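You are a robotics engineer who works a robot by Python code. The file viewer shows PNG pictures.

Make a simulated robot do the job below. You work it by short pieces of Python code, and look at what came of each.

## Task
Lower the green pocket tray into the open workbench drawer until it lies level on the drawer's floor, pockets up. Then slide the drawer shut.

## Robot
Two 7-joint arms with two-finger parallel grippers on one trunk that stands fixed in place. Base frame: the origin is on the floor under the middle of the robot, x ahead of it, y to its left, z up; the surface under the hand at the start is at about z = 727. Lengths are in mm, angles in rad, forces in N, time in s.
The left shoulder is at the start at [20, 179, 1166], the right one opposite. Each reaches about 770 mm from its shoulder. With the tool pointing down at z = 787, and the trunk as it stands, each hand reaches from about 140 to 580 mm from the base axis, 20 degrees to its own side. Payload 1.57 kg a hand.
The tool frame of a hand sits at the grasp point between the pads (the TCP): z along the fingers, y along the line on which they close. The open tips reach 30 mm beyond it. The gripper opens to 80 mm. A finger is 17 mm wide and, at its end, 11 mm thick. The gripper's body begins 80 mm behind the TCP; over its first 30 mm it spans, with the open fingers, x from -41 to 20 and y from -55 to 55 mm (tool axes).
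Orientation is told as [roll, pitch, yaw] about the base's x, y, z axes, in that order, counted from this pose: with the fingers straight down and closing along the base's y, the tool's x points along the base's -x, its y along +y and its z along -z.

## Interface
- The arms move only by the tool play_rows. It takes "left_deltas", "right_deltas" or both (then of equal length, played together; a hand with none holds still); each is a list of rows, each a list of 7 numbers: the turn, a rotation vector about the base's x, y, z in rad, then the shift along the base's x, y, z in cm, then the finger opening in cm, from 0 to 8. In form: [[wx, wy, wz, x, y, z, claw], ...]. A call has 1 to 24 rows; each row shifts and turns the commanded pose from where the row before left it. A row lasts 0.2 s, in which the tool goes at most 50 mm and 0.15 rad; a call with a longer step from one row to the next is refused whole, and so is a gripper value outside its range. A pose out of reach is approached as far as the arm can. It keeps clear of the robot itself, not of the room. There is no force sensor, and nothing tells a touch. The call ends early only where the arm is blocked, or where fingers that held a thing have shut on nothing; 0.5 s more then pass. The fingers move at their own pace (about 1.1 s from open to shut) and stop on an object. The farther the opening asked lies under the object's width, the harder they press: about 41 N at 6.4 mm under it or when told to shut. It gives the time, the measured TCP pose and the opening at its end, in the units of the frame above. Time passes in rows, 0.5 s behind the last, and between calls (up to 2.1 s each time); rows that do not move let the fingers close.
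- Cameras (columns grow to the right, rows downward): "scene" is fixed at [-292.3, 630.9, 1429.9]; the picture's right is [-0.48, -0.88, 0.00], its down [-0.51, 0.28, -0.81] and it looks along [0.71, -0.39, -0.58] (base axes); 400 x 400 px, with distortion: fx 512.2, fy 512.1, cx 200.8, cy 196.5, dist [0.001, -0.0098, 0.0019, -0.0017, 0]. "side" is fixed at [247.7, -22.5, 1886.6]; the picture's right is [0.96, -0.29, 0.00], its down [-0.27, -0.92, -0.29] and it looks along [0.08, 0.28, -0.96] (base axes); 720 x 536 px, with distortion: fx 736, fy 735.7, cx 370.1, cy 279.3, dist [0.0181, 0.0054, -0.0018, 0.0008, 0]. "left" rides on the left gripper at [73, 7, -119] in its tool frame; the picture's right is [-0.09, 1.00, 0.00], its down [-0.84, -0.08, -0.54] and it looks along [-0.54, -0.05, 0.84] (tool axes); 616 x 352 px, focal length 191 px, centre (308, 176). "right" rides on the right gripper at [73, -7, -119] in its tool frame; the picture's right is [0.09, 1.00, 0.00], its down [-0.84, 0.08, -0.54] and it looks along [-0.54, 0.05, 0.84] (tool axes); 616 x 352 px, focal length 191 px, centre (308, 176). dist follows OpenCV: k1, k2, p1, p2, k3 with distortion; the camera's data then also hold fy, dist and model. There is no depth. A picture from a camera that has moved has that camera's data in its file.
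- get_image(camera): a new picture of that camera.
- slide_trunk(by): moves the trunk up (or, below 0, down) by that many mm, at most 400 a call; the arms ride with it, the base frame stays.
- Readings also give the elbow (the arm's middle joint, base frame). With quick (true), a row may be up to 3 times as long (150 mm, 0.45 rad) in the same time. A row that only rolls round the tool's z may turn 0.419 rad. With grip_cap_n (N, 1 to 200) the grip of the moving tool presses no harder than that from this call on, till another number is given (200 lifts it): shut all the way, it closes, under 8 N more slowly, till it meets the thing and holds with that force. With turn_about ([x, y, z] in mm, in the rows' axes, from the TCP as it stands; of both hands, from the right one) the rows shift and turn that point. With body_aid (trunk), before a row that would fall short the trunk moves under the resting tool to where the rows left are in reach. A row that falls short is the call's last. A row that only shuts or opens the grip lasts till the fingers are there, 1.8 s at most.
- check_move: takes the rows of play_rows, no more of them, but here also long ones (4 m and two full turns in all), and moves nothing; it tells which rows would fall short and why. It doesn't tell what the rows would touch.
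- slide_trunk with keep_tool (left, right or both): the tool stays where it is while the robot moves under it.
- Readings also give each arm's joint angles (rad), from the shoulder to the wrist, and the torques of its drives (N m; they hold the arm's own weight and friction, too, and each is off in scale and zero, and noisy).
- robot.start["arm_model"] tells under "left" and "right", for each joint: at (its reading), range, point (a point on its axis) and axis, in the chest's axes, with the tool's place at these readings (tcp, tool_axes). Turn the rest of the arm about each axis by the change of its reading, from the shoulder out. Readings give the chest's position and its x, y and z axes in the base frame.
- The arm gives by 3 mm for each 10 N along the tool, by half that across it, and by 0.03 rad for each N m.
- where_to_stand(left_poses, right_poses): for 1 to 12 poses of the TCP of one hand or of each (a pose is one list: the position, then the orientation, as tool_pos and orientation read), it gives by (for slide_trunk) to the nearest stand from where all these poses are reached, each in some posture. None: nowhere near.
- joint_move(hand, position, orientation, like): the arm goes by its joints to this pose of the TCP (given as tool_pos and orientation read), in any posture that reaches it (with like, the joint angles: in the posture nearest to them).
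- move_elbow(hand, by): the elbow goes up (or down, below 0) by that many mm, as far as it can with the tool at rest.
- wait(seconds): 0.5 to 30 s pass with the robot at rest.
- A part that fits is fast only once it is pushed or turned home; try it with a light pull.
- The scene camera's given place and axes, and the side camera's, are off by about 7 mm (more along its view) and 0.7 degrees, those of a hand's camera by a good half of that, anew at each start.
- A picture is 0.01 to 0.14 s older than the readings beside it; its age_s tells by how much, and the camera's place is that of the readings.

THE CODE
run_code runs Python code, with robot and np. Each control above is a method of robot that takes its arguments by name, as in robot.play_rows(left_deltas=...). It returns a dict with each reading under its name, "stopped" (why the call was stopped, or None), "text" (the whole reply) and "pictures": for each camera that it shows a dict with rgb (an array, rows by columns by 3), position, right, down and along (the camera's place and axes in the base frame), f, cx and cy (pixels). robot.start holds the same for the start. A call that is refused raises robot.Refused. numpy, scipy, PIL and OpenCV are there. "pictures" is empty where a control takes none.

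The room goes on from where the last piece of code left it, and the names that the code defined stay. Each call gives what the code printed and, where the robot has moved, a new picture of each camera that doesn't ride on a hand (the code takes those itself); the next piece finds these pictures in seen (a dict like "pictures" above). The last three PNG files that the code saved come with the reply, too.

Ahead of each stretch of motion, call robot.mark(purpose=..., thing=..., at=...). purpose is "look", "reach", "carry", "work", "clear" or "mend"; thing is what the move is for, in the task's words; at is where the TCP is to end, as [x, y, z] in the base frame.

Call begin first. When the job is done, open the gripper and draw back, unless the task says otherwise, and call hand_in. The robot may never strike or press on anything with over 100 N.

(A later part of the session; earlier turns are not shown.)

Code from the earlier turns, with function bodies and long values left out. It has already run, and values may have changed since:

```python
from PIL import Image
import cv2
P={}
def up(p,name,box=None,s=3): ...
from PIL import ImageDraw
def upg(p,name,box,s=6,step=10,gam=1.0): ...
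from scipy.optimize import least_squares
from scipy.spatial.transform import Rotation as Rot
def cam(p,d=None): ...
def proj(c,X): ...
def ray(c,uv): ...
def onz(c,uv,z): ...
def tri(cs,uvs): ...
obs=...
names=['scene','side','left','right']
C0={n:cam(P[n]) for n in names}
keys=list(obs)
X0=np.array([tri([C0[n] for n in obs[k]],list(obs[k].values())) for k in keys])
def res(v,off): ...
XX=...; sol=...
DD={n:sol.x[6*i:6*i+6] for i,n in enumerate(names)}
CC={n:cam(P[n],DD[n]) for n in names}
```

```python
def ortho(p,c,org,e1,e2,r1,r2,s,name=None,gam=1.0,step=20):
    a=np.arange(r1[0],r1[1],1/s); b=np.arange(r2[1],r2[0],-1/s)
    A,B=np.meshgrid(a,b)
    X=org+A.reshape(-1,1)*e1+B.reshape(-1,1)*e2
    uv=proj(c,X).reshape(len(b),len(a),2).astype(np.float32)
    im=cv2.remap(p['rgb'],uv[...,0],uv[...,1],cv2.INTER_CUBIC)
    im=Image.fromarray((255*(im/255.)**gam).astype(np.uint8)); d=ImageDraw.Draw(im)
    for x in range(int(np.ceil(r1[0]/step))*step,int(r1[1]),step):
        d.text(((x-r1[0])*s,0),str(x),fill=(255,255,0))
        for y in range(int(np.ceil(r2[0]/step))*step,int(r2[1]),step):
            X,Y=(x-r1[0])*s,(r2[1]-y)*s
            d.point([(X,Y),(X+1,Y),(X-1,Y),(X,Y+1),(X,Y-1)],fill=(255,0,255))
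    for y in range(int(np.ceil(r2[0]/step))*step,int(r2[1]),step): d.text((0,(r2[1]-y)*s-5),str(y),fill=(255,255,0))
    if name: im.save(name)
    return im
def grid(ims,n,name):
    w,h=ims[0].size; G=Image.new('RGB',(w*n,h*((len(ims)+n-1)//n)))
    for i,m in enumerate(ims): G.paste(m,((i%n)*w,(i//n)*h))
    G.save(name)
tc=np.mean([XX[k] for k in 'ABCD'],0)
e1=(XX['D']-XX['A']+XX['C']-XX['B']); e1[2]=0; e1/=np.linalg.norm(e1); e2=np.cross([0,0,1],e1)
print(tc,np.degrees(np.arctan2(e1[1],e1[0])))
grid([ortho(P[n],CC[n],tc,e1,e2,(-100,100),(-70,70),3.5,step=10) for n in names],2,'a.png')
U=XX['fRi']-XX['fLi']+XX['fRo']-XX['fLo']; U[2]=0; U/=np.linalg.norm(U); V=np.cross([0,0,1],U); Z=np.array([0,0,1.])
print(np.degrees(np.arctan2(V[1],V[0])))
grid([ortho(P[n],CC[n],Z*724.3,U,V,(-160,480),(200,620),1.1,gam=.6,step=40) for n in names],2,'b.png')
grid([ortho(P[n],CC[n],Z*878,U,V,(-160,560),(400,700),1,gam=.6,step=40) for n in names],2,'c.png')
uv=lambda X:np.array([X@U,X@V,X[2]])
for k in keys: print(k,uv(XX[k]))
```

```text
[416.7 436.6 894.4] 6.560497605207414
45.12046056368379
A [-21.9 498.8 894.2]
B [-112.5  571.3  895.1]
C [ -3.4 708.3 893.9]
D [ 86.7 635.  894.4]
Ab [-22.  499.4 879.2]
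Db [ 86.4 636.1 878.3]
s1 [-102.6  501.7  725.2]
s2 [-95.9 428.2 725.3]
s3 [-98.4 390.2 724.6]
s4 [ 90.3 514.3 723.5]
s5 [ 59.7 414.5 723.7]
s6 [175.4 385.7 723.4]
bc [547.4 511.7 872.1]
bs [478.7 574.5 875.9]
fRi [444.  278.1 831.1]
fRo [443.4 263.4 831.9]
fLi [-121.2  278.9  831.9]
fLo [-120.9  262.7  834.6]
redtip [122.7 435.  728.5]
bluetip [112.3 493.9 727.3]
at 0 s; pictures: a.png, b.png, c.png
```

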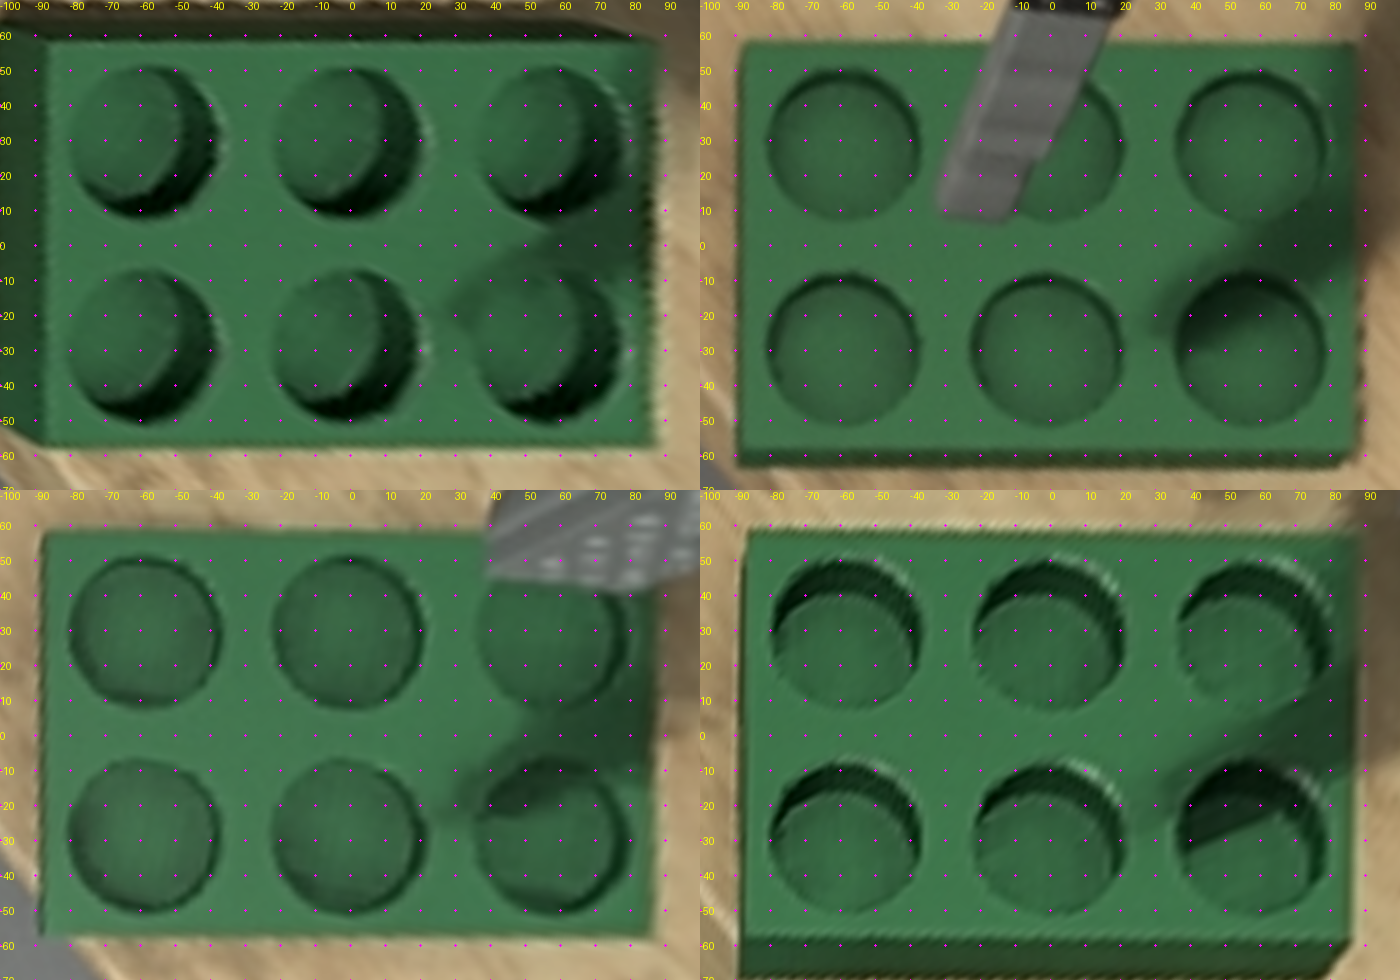

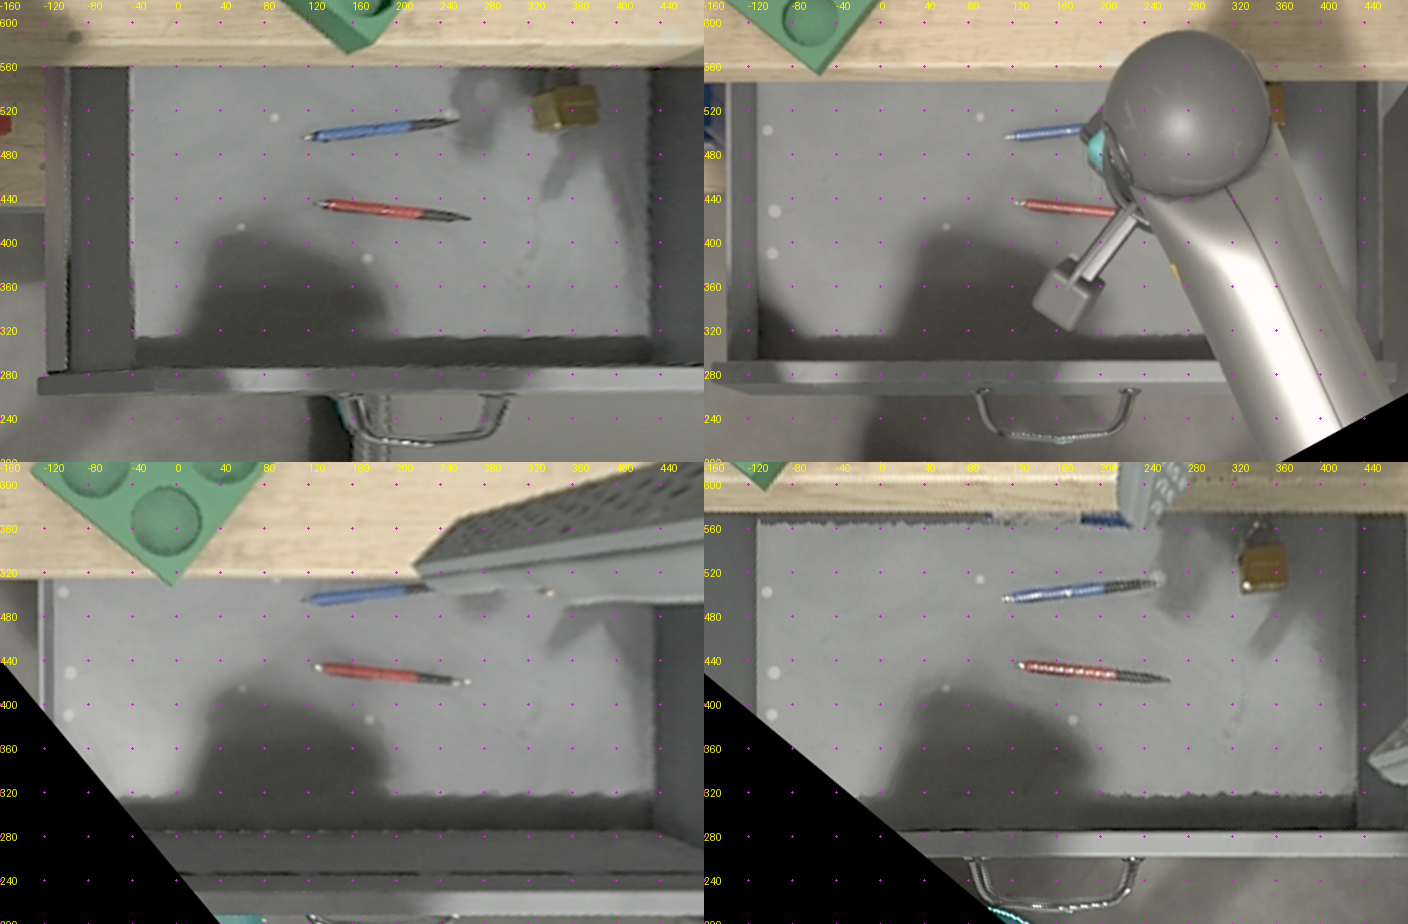

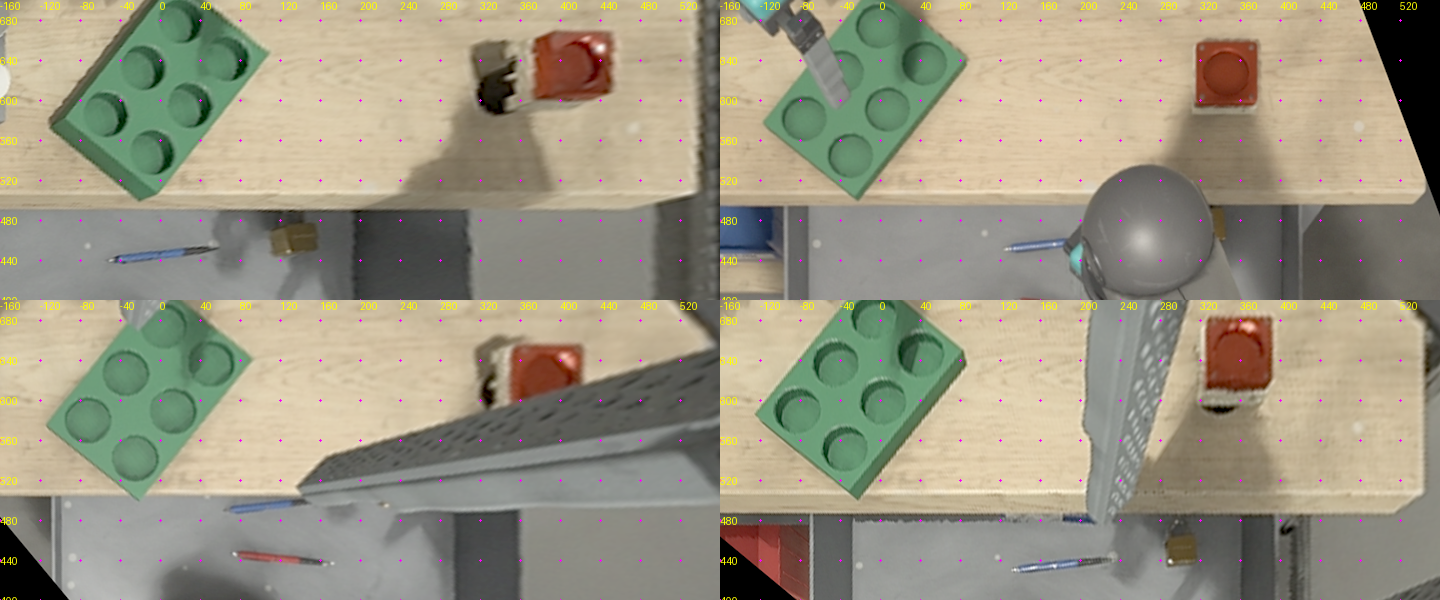

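```python
for nm,o in dict(hL=dict(side=(342.5,410.5),scene=(297.5,252.5),right=(338.5,17)),hR=dict(side=(418.5,451),scene=(305,213.5),right=(290,66)),
               hM=dict(side=(371,458),right=(296,27),scene=(322,236))).items():
    X=tri([CC[n] for n in o],list(o.values())); print(nm,uv(X),[proj(CC[n],X)[0] for n in o])
def onplane(c,px,n,d):
    r=ray(c,px); return c['t']+r*(d-c['t']@n)/(r@n)
print('front bottom',uv(onplane(CC['scene'],(276.5,365.5),U,-121)))
print('bench under',uv(onplane(CC['scene'],(150,236),V,506)), uv(onplane(CC['right'],(476,75),V,506)))
print('left wall top',uv(onplane(CC['scene'],(200,307.5),U,-113)))
grid([ortho(P[n],CC[n],Z*775,U,V,(60,260),(180,300),3.5,gam=.6,step=10) for n in names],2,'a.png')
R0=np.diag([-1.,1,-1])
def RM(rpy): return Rot.from_euler('xyz',rpy)
def W(u,v,z): return U*u+V*v+Z*z
yaw_t=np.arctan2(e1[1],e1[0]); yaw_u=np.arctan2(U[1],U[0]); yaw_v=np.arctan2(V[1],V[0])
st=robot.start
def chk(hand,p0,r0,poses):
    rows=[];p=np.array(p0,float);r=RM(r0)
    for q,o,g in poses:
        rr=RM(o); rows.append([*(rr*r.inv()).as_rotvec(),*((np.array(q)-p)/10),g]); p=np.array(q,float); r=rr
    return robot.check_move(**{hand+'_deltas':[[float(x) for x in r] for r in rows]})
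for yw,pl in ((yaw_u,W(0,370,762)),(yaw_v,W(0,395,762))):
    r=chk('left',st['left_tool_pos'],st['left_orientation'],[([416,436.5,975],[0,0,yaw_t],4.6),([416,436.5,916],[0,0,yaw_t],4.6),([416,436.5,960],[0,0,yaw_t],4.6),(pl+Z*200,[0,0,yw],4.6),(pl,[0,0,yw],4.6)])
    print(r['text'])
```

```text
hL [ 97.1 259.7 776.6] [array([343.1, 410.4]), array([297.7, 252.6]), array([338.7,  16.6])]
hR [225.8 260.4 775.2] [array([419.5, 451.9]), array([304.7, 213.3]), array([290.6,  65.3])]
hM [169.5 218.5 768.7] [array([372.4, 459.1]), array([297.3,  26.4]), array([322.3, 236. ])]
front bottom [-121.   261.2  719.5]
bench under [-28.1 506.  862.2] [-48.7 506.  838.7]
left wall top [-113.   393.1  808.5]
left hand would fall short: row 5 (row 5: joint 1 at its end (1 is at the shoulder); short by 5.0 mm and 0.0 rad; another posture of the arm reaches the last pose; with body_aid the robot looks for a place from which the rows are in reach)
every row is in reach
at 0 s; pictures: scene, side, a.png
```

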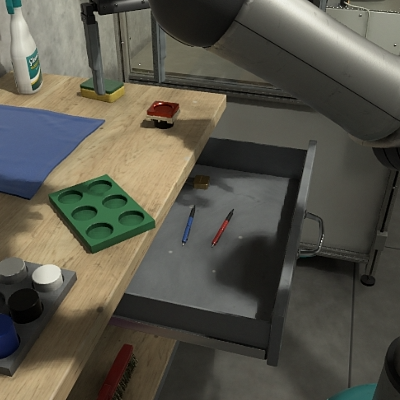

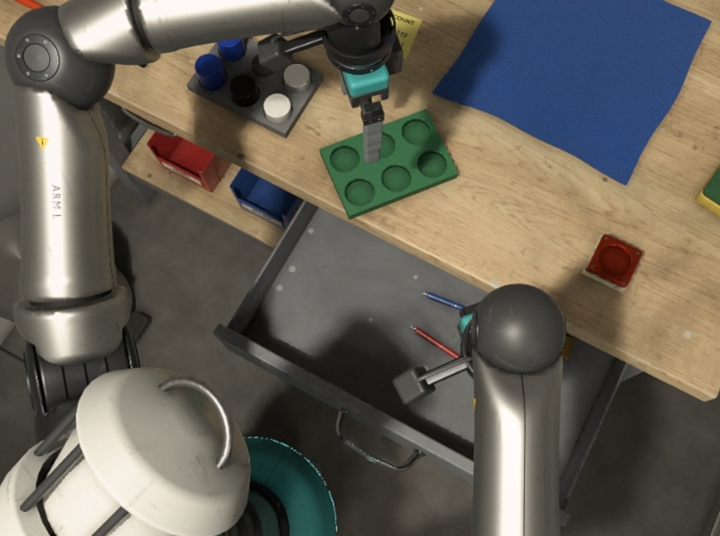

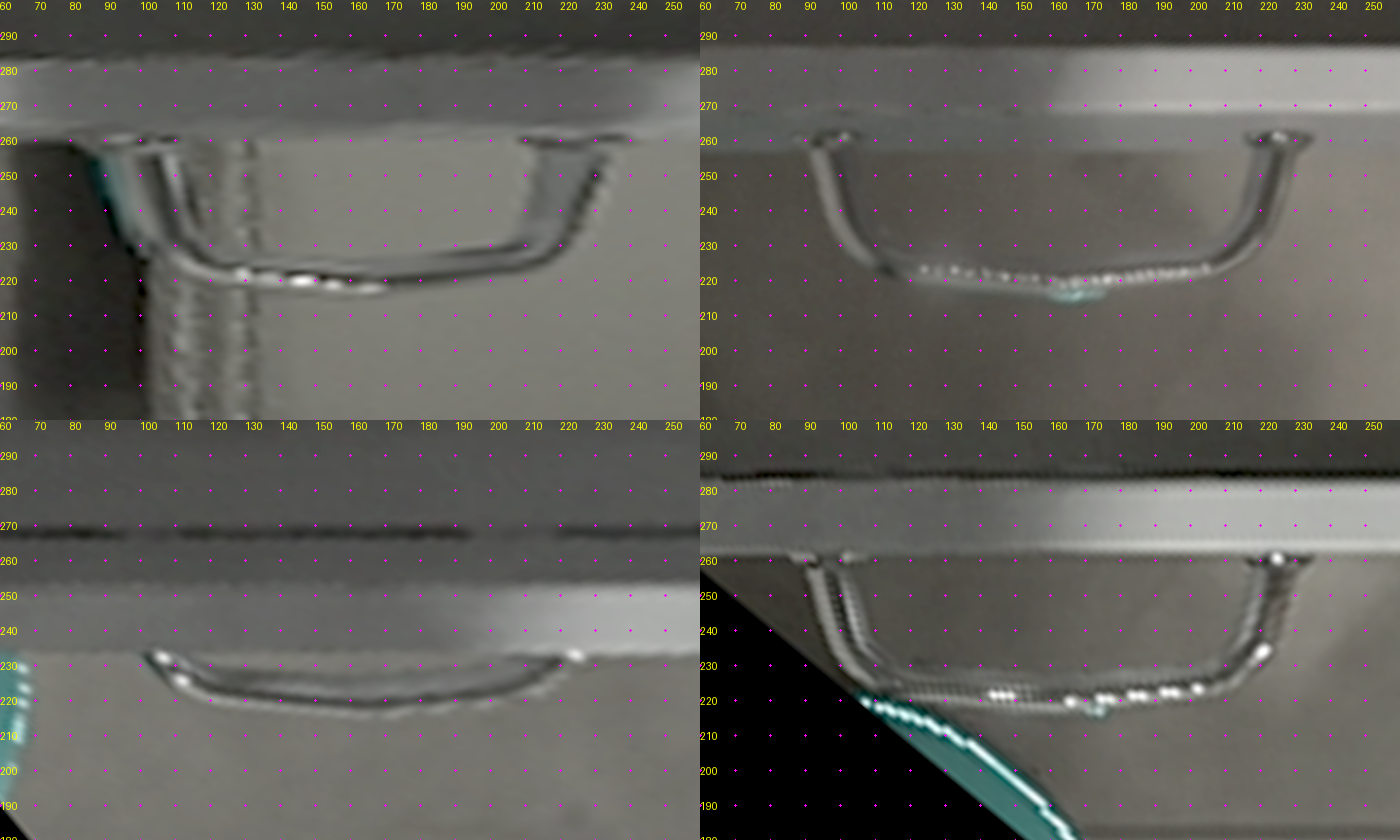

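```python
from scipy.interpolate import PchipInterpolator
CMD={h:[np.array(st[h+'_tool_pos'],float),RM(st[h+'_orientation']),8.0] for h in ('left','right')}
def ease(n):
    t=np.arange(1,n+1)/n; return 0.5-0.5*np.cos(np.pi*t)
def torows(h,poses):
    p,r,g=CMD[h]; rows=[]
    for q,rr,g in poses:
        rows.append([float(x) for x in (*(rr*r.inv()).as_rotvec(),*((q-p)/10),g)]); p,r=q,rr
    return rows
def bez(pts,s):
    pts=[np.array(p,float) for p in pts]
    t=np.linspace(0,1,400)[:,None]; q=[np.tile(p,(400,1)) for p in pts]
    while len(q)>1: q=[a*(1-t)+b*t for a,b in zip(q[:-1],q[1:])]
    q=q[0]; L=np.r_[0,np.cumsum(np.linalg.norm(np.diff(q,axis=0),axis=1))]
    if L[-1]<1e-6: return np.tile(pts[0],(len(s),1))
    return np.c_[[np.interp(s*L[-1],L,q[:,i]) for i in range(3)]].T
def path(h,pts,rot,g,n,start=None,s=None):
    p,r,g0=start or CMD[h]; s=ease(n) if s is None else s
    Q=bez([p]+list(pts),s); rv=((rot or r)*r.inv()).as_rotvec() if False else ((r if rot is None else rot)*r.inv()).as_rotvec()
    g=g0 if g is None else g
    return [[Q[i],Rot.from_rotvec(rv*s[i])*r,g0+(g-g0)*s[i]] for i in range(len(s))]
def play(left=None,right=None,**kw):
    a={}
    for h,ps in (('left',left),('right',right)):
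        if ps: a[h+'_deltas']=torows(h,ps)
    r=robot.play_rows(**a,**kw)
    for h,ps in (('left',left),('right',right)):
        if ps: CMD[h]=list(ps[-1]); print('cmd',h,CMD[h][0],np.round(CMD[h][1].as_euler('xyz'),3).tolist())
    print(r['text']); return r
for u_ in (-10,0,20):
    pl=W(u_,395,750)
    print(u_,chk('left',st['left_tool_pos'],st['left_orientation'],[([416,436.5,975],[0,0,yaw_t],4.6),([416,436.5,916],[0,0,yaw_t],4.6),([416,436.5,960],[0,0,yaw_t],4.6),(pl+Z*200,[0,0,yaw_v],4.6),(pl,[0,0,yaw_v],4.6)])['text'])
g=tc-e1*1.0
robot.mark(purpose='reach',thing='green pocket tray',at=[float(g[0]),float(g[1]),917.0])
ps=path('left',[[g[0],g[1],1060],[g[0],g[1],955]],RM([0,0,yaw_t]),4.4,9)
for q in ps: q[2]=4.4
r=play(left=ps)
L1=robot.get_image(camera='left')['pictures']['left']
up(L1,'a.png',s=2)
cL1=cam(L1,DD['left'])
ortho(L1,cL1,tc,e1,e2,(-100,100),(-70,70),5,'b.png',step=10)
```

```text
-10 left hand would fall short: row 5 (row 5: joint 1, 2 at its end (1 is at the shoulder); short by 10.0 mm and 0.0 rad; another posture of the arm reaches the last pose; with body_aid the robot looks for a place from which the rows are in reach)
0 left hand would fall short: row 5 (row 5: joint 1, 2 at its end (1 is at the shoulder); short by 12.0 mm and 0.0 rad; another posture of the arm reaches the last pose; with body_aid the robot looks for a place from which the rows are in reach)
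20 left hand would fall short: row 5 (row 5: joint 1, 2 at its end (1 is at the shoulder); short by 17.0 mm and 0.0 rad; another posture of the arm reaches the last pose; with body_aid the robot looks for a place from which the rows are in reach)
cmd left [415.7 436.4 955. ] [0.0, 0.0, 0.115]
t: 2.3
left_tool_pos: [415.6, 438.2, 955.1]
left_orientation: [0.002, 0.004, 0.11]
left_grip_width: 44.0
left_joint angles: [-0.878, 2.112, 0.471, 1.347, 2.035, -1.213, 0.15]
left_joint torques: [10.52, 6.53, 4.82, -2.61, 0.07, -0.09, -0.07]
left_elbow: [163.6, 422.1, 1251.1]
right_tool_pos: [394.4, 66.2, 1137.8]
right_orientation: [0.001, 0.0, 0.001]
right_grip_width: 80.2
right_joint angles: [1.984, 0.079, -1.511, 1.274, -1.196, 1.772, -1.895]
right_joint torques: [12.22, 2.11, 3.27, -0.98, -0.05, -0.15, 0.03]
right_elbow: [285.5, -171.3, 1286.1]
left joints allow a turn about the tool's z of: [3.142, -3.142]
trunk travel left (down, up): [-219.0, 351.0]
chest position: [-0.7, -0.4, 1166.6]
chest axes: [[1.0, 0.0, 0.0], [0.0, 1.0, 0.0], [0.0, 0.0, 1.0]]
at 2 s; pictures: scene, side, a.png, b.png
```

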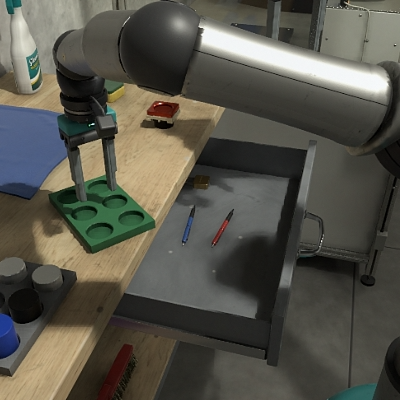

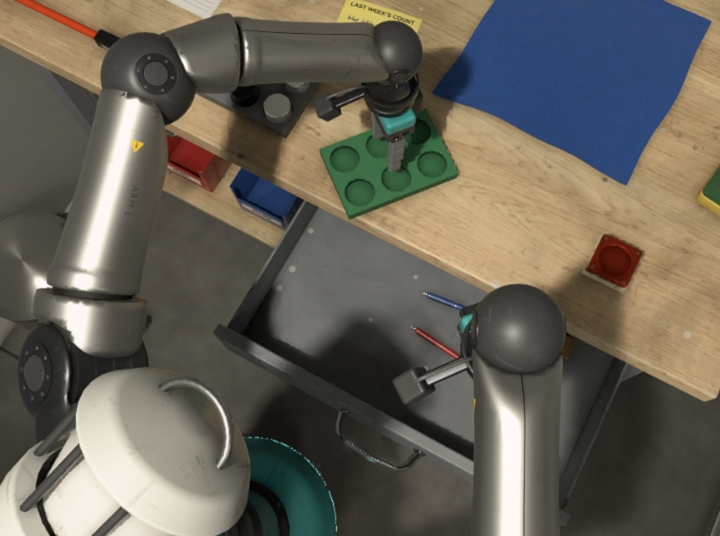

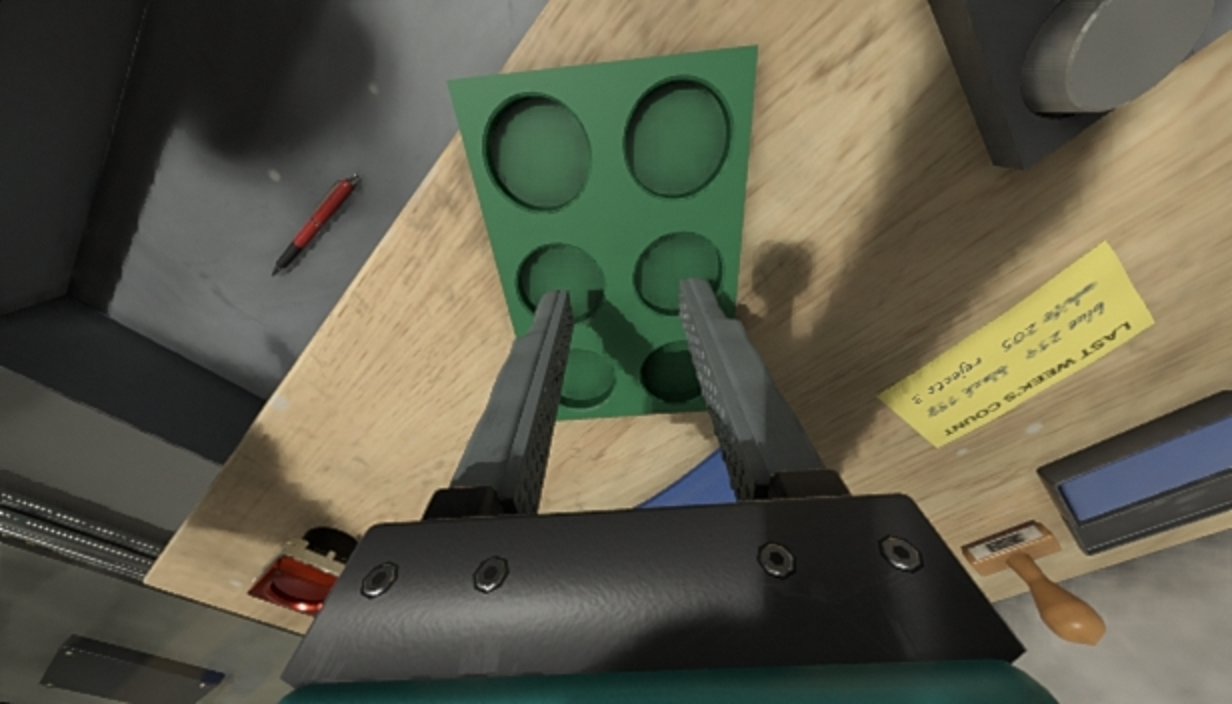

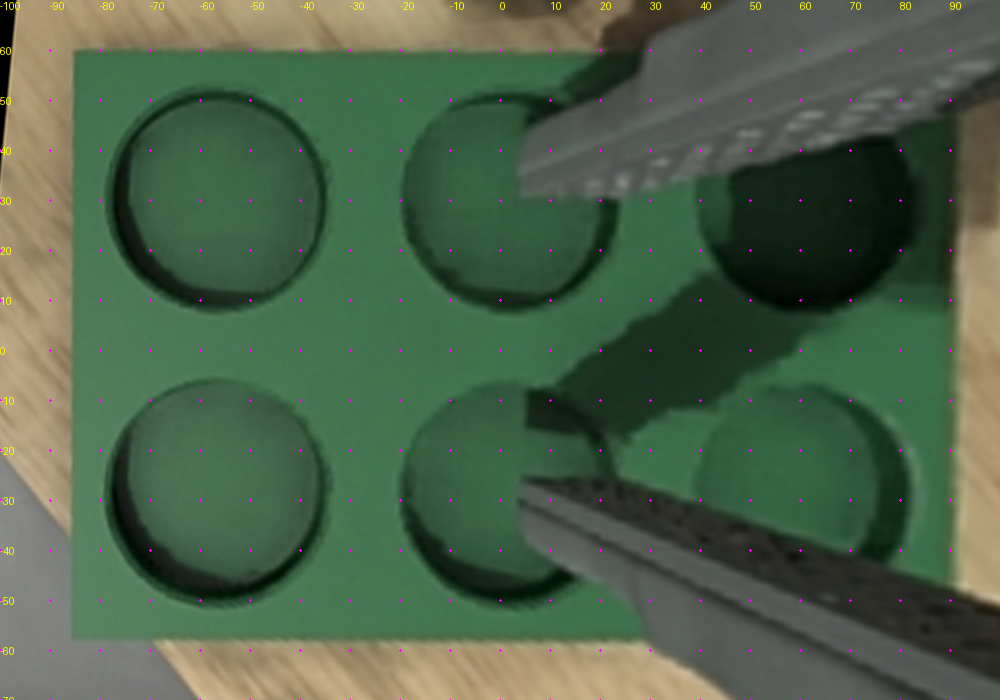

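```python
g=tc+e1*0.7-e2*0.3; g[2]=918.5
robot.mark(purpose='reach',thing='green pocket tray',at=[float(x) for x in g])
ps=path('left',[g],None,4.4,5)
ps+=[[g.copy(),ps[-1][1],4.4],[g.copy(),ps[-1][1],0.0]]
r=play(left=ps)
L2=robot.get_image(camera='left')['pictures']['left']
up(L2,'a.png',s=2)
cL2=cam(L2,DD['left'])
ortho(L2,cL2,tc+Z*2.5,e1,e2,(-100,100),(-70,70),5,'b.png',step=10)
S=robot.get_image(camera='scene')['pictures']['scene']; upg(S,'c.png',(40,140,170,265),7)
```

```text
cmd left [417.4 436.3 918.5] [0.0, 0.0, 0.115]
t: 4.4
left_tool_pos: [417.4, 435.9, 919.2]
left_orientation: [0.002, 0.004, 0.11]
left_grip_width: 14.3
left_joint angles: [-0.984, 2.122, 0.48, 1.33, 2.04, -1.122, 0.145]
left_joint torques: [10.13, 5.7, 4.24, -2.31, -0.03, -0.03, -0.02]
left_elbow: [171.8, 421.8, 1234.8]
right_tool_pos: [394.4, 66.1, 1137.8]
right_orientation: [0.001, 0.0, 0.001]
right_grip_width: 80.2
right_joint angles: [1.984, 0.079, -1.511, 1.274, -1.196, 1.772, -1.895]
right_joint torques: [12.21, 2.22, 3.24, -0.73, -0.05, -0.15, -0.01]
right_elbow: [285.5, -171.3, 1286.1]
left joints allow a turn about the tool's z of: [3.142, -3.142]
trunk travel left (down, up): [-219.0, 351.0]
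chest position: [-0.8, -0.5, 1166.6]
chest axes: [[1.0, 0.0, 0.0001], [0.0, 1.0, 0.0001], [-0.0001, -0.0001, 1.0]]
at 4 s; pictures: scene, side, a.png, b.png, c.png
```

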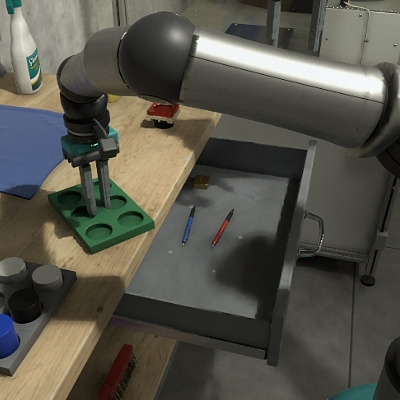

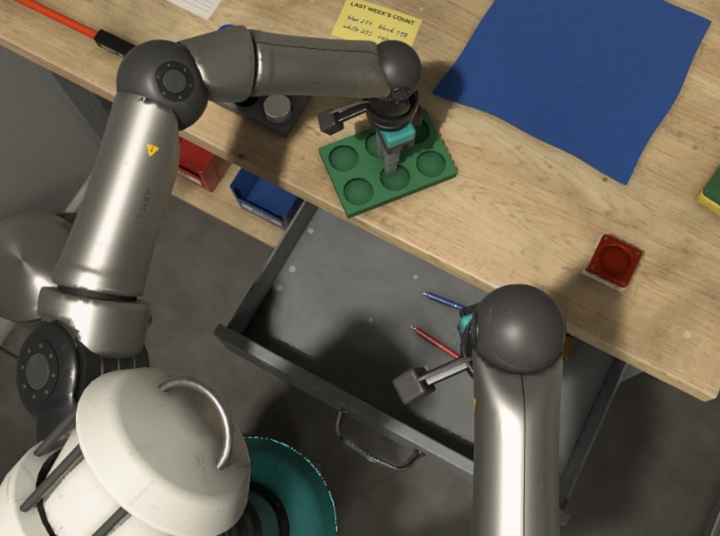

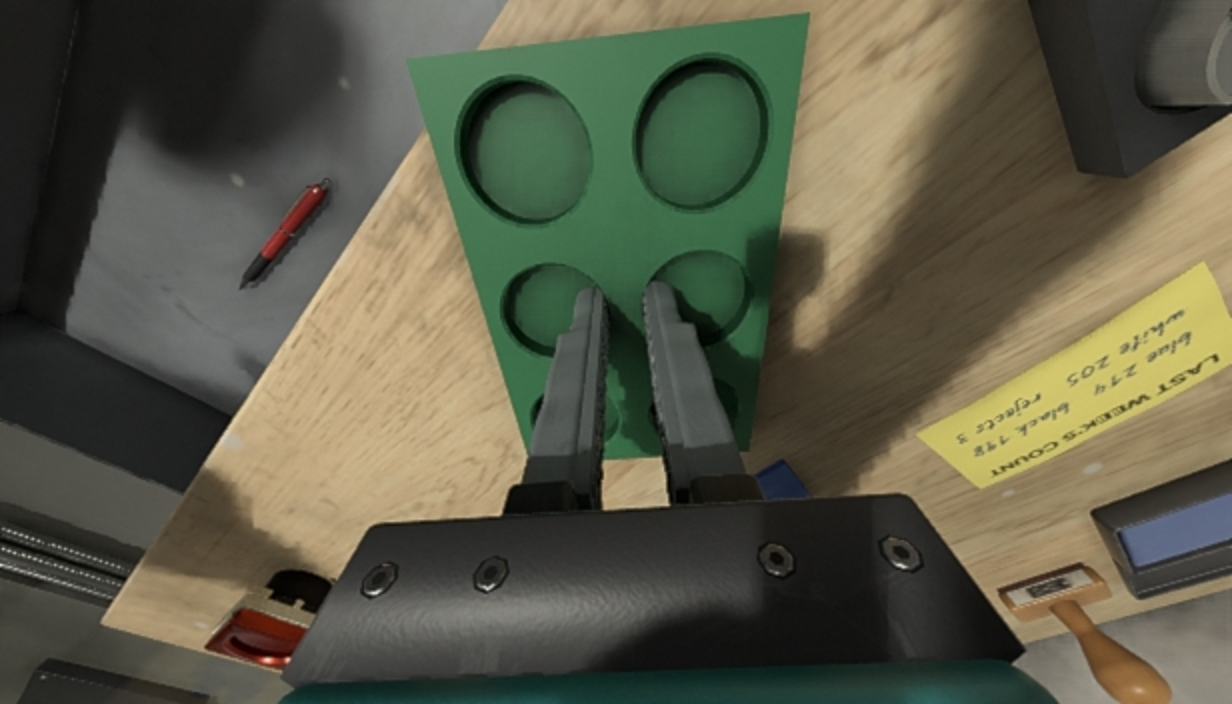

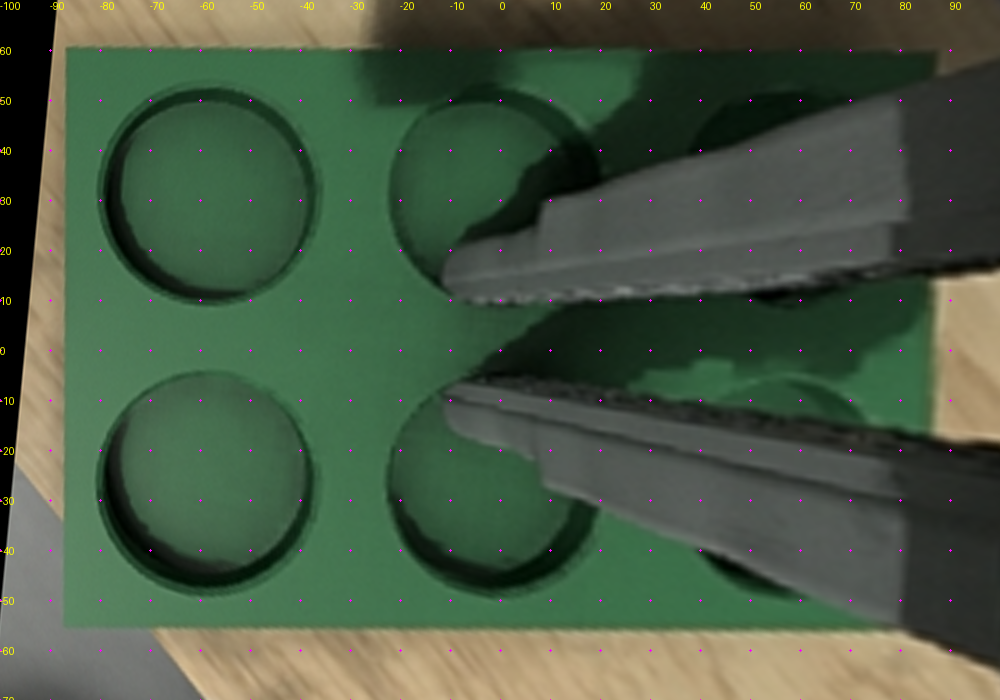

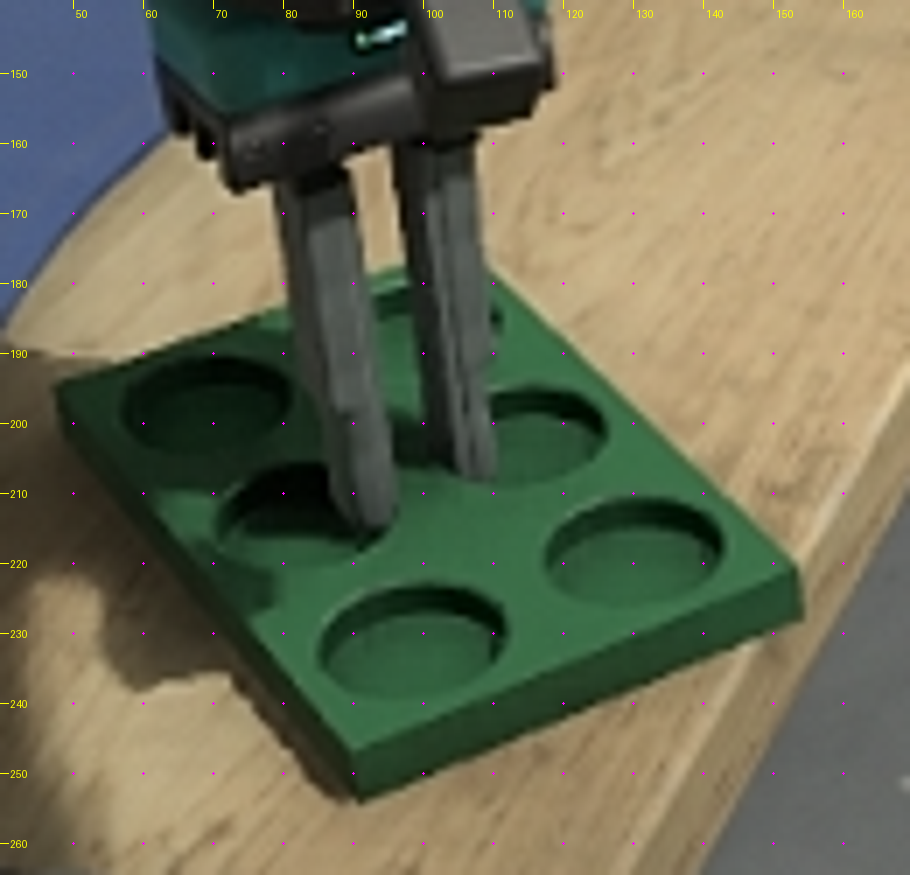

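```python
def Rh(pitch,flip=False):
    return Rot.from_rotvec(U*np.radians(pitch))*RM([0,0,yaw_u+(np.pi if flip else 0)])
def tz(R): return R.apply([0,0,-1])
def fl(*a): return [float(x) for x in np.concatenate(a)]
for pit in (30,45,60):
    R=Rh(pit); e=R.as_euler('xyz')
    hp=[W(161,v,779)-tz(R)*d for v,d in ((221,70),(221,15),(350,15),(520,15))]
    print(pit,hp)
    print(robot.where_to_stand(right_poses=[fl(p,e) for p in hp])['text'])
    for dz in (0,60,120):
        print(dz,chk('right',CMD['right'][0],st['right_orientation'],[(p+Z*dz,e,4) for p in [hp[0]+Z*80]+hp])['text'])
print(chk('left',CMD['left'][0],[0,0,yaw_t],[(g+Z*40,[0,0,yaw_t],0),(W(0,395,955),[0,0,yaw_v],0),(W(0,395,830),[0,0,yaw_v],0),(W(0,395,800),[0,0,yaw_v],0),(W(0,395,764),[0,0,yaw_v],0)])['text'])
```

```text
30 [array([245.3,  18.2, 839.6]), array([264.7,  37.7, 792. ]), array([355.8, 129.1, 792. ]), array([475.7, 249.5, 792. ])]
by: None
0 right hand would fall short: row 1, 2, 5 (row 1: joint 4 at its end (1 is at the shoulder); short by 33.0 mm and 0.122 rad; the last pose is in reach with the trunk moved by -150.0 mm; with body_aid the robot looks for a place from which the rows are in reach)
60 right hand would fall short: row 1, 2, 3 (row 1: joint 4 at its end (1 is at the shoulder); short by 28.0 mm and 0.122 rad; another posture of the arm reaches the last pose; with body_aid the robot looks for a place from which the rows are in reach)
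120 right hand would fall short: row 1, 2, 3 (row 1: joint 4 at its end (1 is at the shoulder); short by 17.0 mm and 0.087 rad; another posture of the arm reaches the last pose; with body_aid the robot looks for a place from which the rows are in reach)
45 [array([235.1,   7.9, 828.5]), array([262.5,  35.5, 789.6]), array([353.6, 126.9, 789.6]), array([473.5, 247.3, 789.6])]
by: 0.0
0 right hand would fall short: row 1, 2, 3, 4 (row 1: joint 4 at its end (1 is at the shoulder); short by 86.0 mm and 0.332 rad; another posture of the arm reaches the last pose; with body_aid the robot looks for a place from which the rows are in reach)
60 right hand would fall short: row 1, 2, 3, 4 (row 1: joint 4 at its end (1 is at the shoulder); short by 71.0 mm and 0.332 rad; another posture of the arm reaches the last pose; with body_aid the robot looks for a place from which the rows are in reach)
120 right hand would fall short: row 1, 2, 3, 4 (row 1: joint 4 at its end (1 is at the shoulder); short by 55.0 mm and 0.297 rad; another posture of the arm reaches the last pose; with body_aid the robot looks for a place from which the rows are in reach)
60 [array([227.2,   0. , 814. ]), array([260.9,  33.8, 786.5]), array([351.9, 125.2, 786.5]), array([471.8, 245.7, 786.5])]
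by: None
0 right hand would fall short: row 1, 2, 3, 4, 5 (row 1: joint 4 at its end (1 is at the shoulder); short by 122.0 mm and 0.524 rad; another posture of the arm reaches the last pose; with body_aid the robot looks for a place from which the rows are in reach)
60 right hand would fall short: row 1, 2, 3, 4, 5 (row 1: joint 4 at its end (1 is at the shoulder); short by 102.0 mm and 0.524 rad; another posture of the arm reaches the last pose; with body_aid the robot looks for a place from which the rows are in reach)
120 right hand would fall short: row 1, 2, 3, 4, 5 (row 1: joint 4 at its end (1 is at the shoulder); short by 83.0 mm and 0.489 rad; another posture of the arm reaches the last pose; with body_aid the robot looks for a place from which the rows are in reach)
every row is in reach
at 4 s; pictures: scene, side
```

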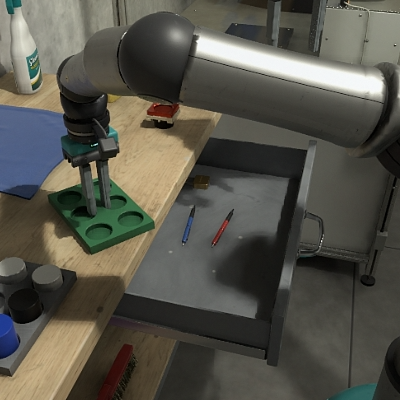

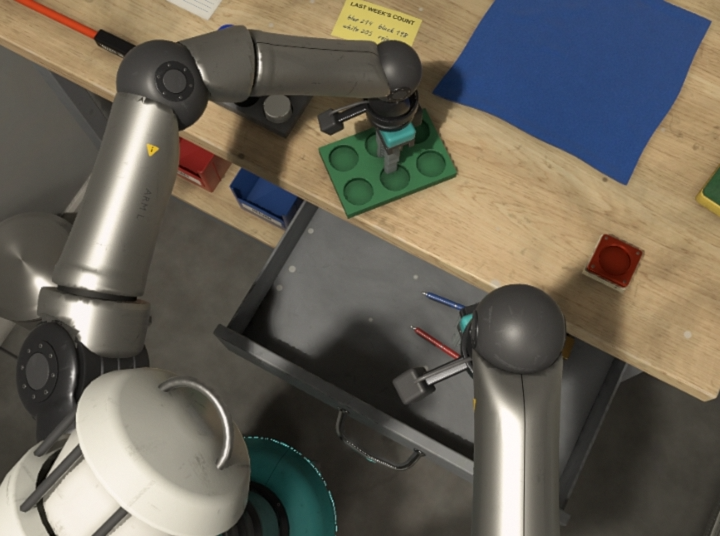

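```python
def Rp(pitch,yaw): return Rot.from_rotvec(U*np.radians(pitch))*RM([0,0,yaw])
for yw,nm in ((yaw_u,'grasp'),(yaw_v,'push')):
  for p0,p1 in ((10,35),(20,20),(20,35),(25,25),(30,30),(20,45)):
    for dz in (0,40,80):
        Ra,Rb=Rp(p0,yw),Rp(p1,yw); ea,eb=Ra.as_euler('xyz'),Rb.as_euler('xyz')
        o=0 if nm=='grasp' else -14
        hp=[(W(161,221+o,900),ea),(W(161,221+2*o,779)-tz(Ra)*40,ea),(W(161,221+2*o,779)-tz(Ra)*12,ea),(W(161,500+o,779)-tz(Rb)*12,eb)]
        print(nm,p0,p1,dz,chk('right',CMD['right'][0],st['right_orientation'],[(p+Z*dz,e,4) for p,e in hp])['text'][:150])
for z in (762,760,757,754):
    print(z,chk('left',CMD['left'][0],[0,0,yaw_t],[(g+Z*40,[0,0,yaw_t],0),(W(-10,395,955),[0,0,yaw_v],0),(W(-10,395,830),[0,0,yaw_v],0),(W(-10,395,800),[0,0,yaw_v],0),(W(-10,395,z),[0,0,yaw_v],0)])['text'])
```

```text
grasp 10 35 0 every row is in reach
grasp 10 35 40 every row is in reach
grasp 10 35 80 every row is in reach
grasp 20 20 0 right hand would fall short: row 4 (row 4: joint 2 at its end (1 is at the shoulder); short by 15.0 mm and 0.0 rad; the last pose is in reach with the
grasp 20 20 40 right hand would fall short: row 4 (row 4: joint 2 at its end (1 is at the shoulder); short by 5.0 mm and 0.0 rad; the last pose is in reach with the 
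grasp 20 20 80 every row is in reach
grasp 20 35 0 every row is in reach
grasp 20 35 40 every row is in reach
grasp 20 35 80 every row is in reach
grasp 25 25 0 every row is in reach
grasp 25 25 40 every row is in reach
grasp 25 25 80 every row is in reach
grasp 30 30 0 every row is in reach
grasp 30 30 40 every row is in reach
grasp 30 30 80 right hand would fall short: row 2 (row 2: joint 4 at its end (1 is at the shoulder); short by 56.0 mm and 0.0 rad; another posture of the arm reaches
grasp 20 45 0 every row is in reach
grasp 20 45 40 every row is in reach
grasp 20 45 80 every row is in reach
push 10 35 0 every row is in reach
push 10 35 40 every row is in reach
push 10 35 80 every row is in reach
push 20 20 0 every row is in reach
push 20 20 40 every row is in reach
push 20 20 80 every row is in reach
push 20 35 0 every row is in reach
push 20 35 40 every row is in reach
push 20 35 80 every row is in reach
push 25 25 0 every row is in reach
push 25 25 40 every row is in reach
push 25 25 80 right hand would fall short: row 2 (row 2: joint 4 at its end (1 is at the shoulder); short by 75.0 mm and 0.0 rad; another posture of the arm reaches
push 30 30 0 every row is in reach
push 30 30 40 right hand would fall short: row 1, 2 (row 1: joint 4 at its end (1 is at the shoulder); short by 10.0 mm and 0.035 rad; another posture of the arm re
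push 30 30 80 right hand would fall short: row 1, 2, 3 (row 1: joint 4 at its end (1 is at the shoulder); short by 11.0 mm and 0.052 rad; another posture of the arm
push 20 45 0 every row is in reach
push 20 45 40 every row is in reach
push 20 45 80 every row is in reach
762 every row is in reach
760 every row is in reach
757 left hand would fall short: row 5 (row 5: joint 1 at its end (1 is at the shoulder); short by 4.0 mm and 0.0 rad; another posture of the arm reaches the last pose; with body_aid the robot looks for a place from which the rows are in reach)
754 left hand would fall short: row 5 (row 5: joint 1 at its end (1 is at the shoulder); short by 7.0 mm and 0.0 rad; another posture of the arm reaches the last pose; with body_aid the robot looks for a place from which the rows are in reach)
at 4 s; pictures: scene, side
```

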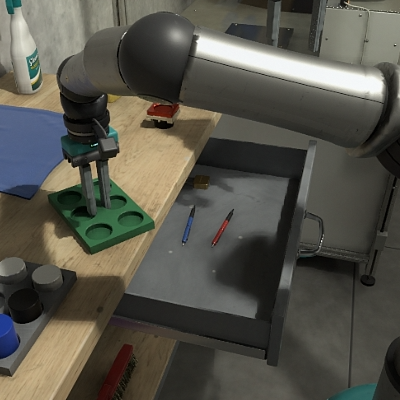

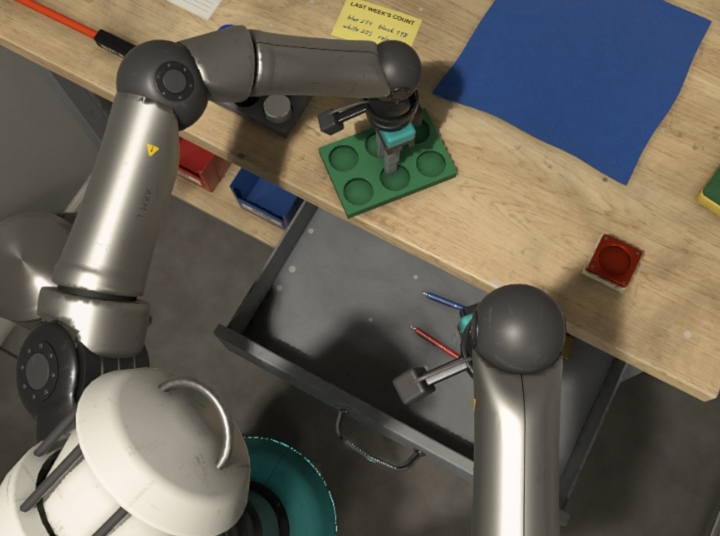

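```python
PL=W(-5,395,764)
robot.mark(purpose='carry',thing='green pocket tray',at=fl(PL))
ps=path('left',[g+Z*85,W(-5,395,1000),W(-5,395,925)],RM([0,0,yaw_v]),0.0,14)
r=play(left=ps)
L3=robot.get_image(camera='left')['pictures']['left']
up(L3,'a.png',s=2)
cL3=cam(L3,DD['left'])
ortho(L3,cL3,Z*(r['left_tool_pos'][2]-22.3),U,V,(-100,100),(290,500),4,'b.png',step=10)
ortho(L3,cL3,Z*726.7,U,V,(-160,300),(240,560),2.5,'c.png',step=20,gam=.6)
print(uv(np.array(r['left_tool_pos'])))
```

```text
cmd left [275.2 283.4 925. ] [0.0, 0.0, 0.788]
t: 7.7
left_tool_pos: [275.6, 283.0, 926.4]
left_orientation: [0.002, 0.0, 0.79]
left_grip_width: 14.2
left_joint angles: [-0.463, 1.965, 0.164, 2.316, 1.623, -1.098, 1.648]
left_joint torques: [7.01, 7.59, 5.3, -0.56, -0.04, 0.06, -0.02]
left_elbow: [95.9, 445.5, 1256.7]
right_tool_pos: [394.4, 66.4, 1137.8]
right_orientation: [0.001, 0.0, 0.001]
right_grip_width: 80.2
right_joint angles: [1.984, 0.079, -1.511, 1.274, -1.196, 1.772, -1.895]
right_joint torques: [12.18, 2.46, 3.21, -1.29, -0.06, -0.12, -0.01]
right_elbow: [285.5, -171.3, 1286.1]
left joints allow a turn about the tool's z of: [4.538, -1.571]
trunk travel left (down, up): [-219.0, 351.0]
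chest position: [-0.7, -0.2, 1166.6]
chest axes: [[1.0, 0.0, 0.0], [0.0, 1.0, -0.0002], [0.0, 0.0002, 1.0]]
[ -4.4 395.  926.4]
at 8 s; pictures: scene, side, a.png, b.png, c.png
```

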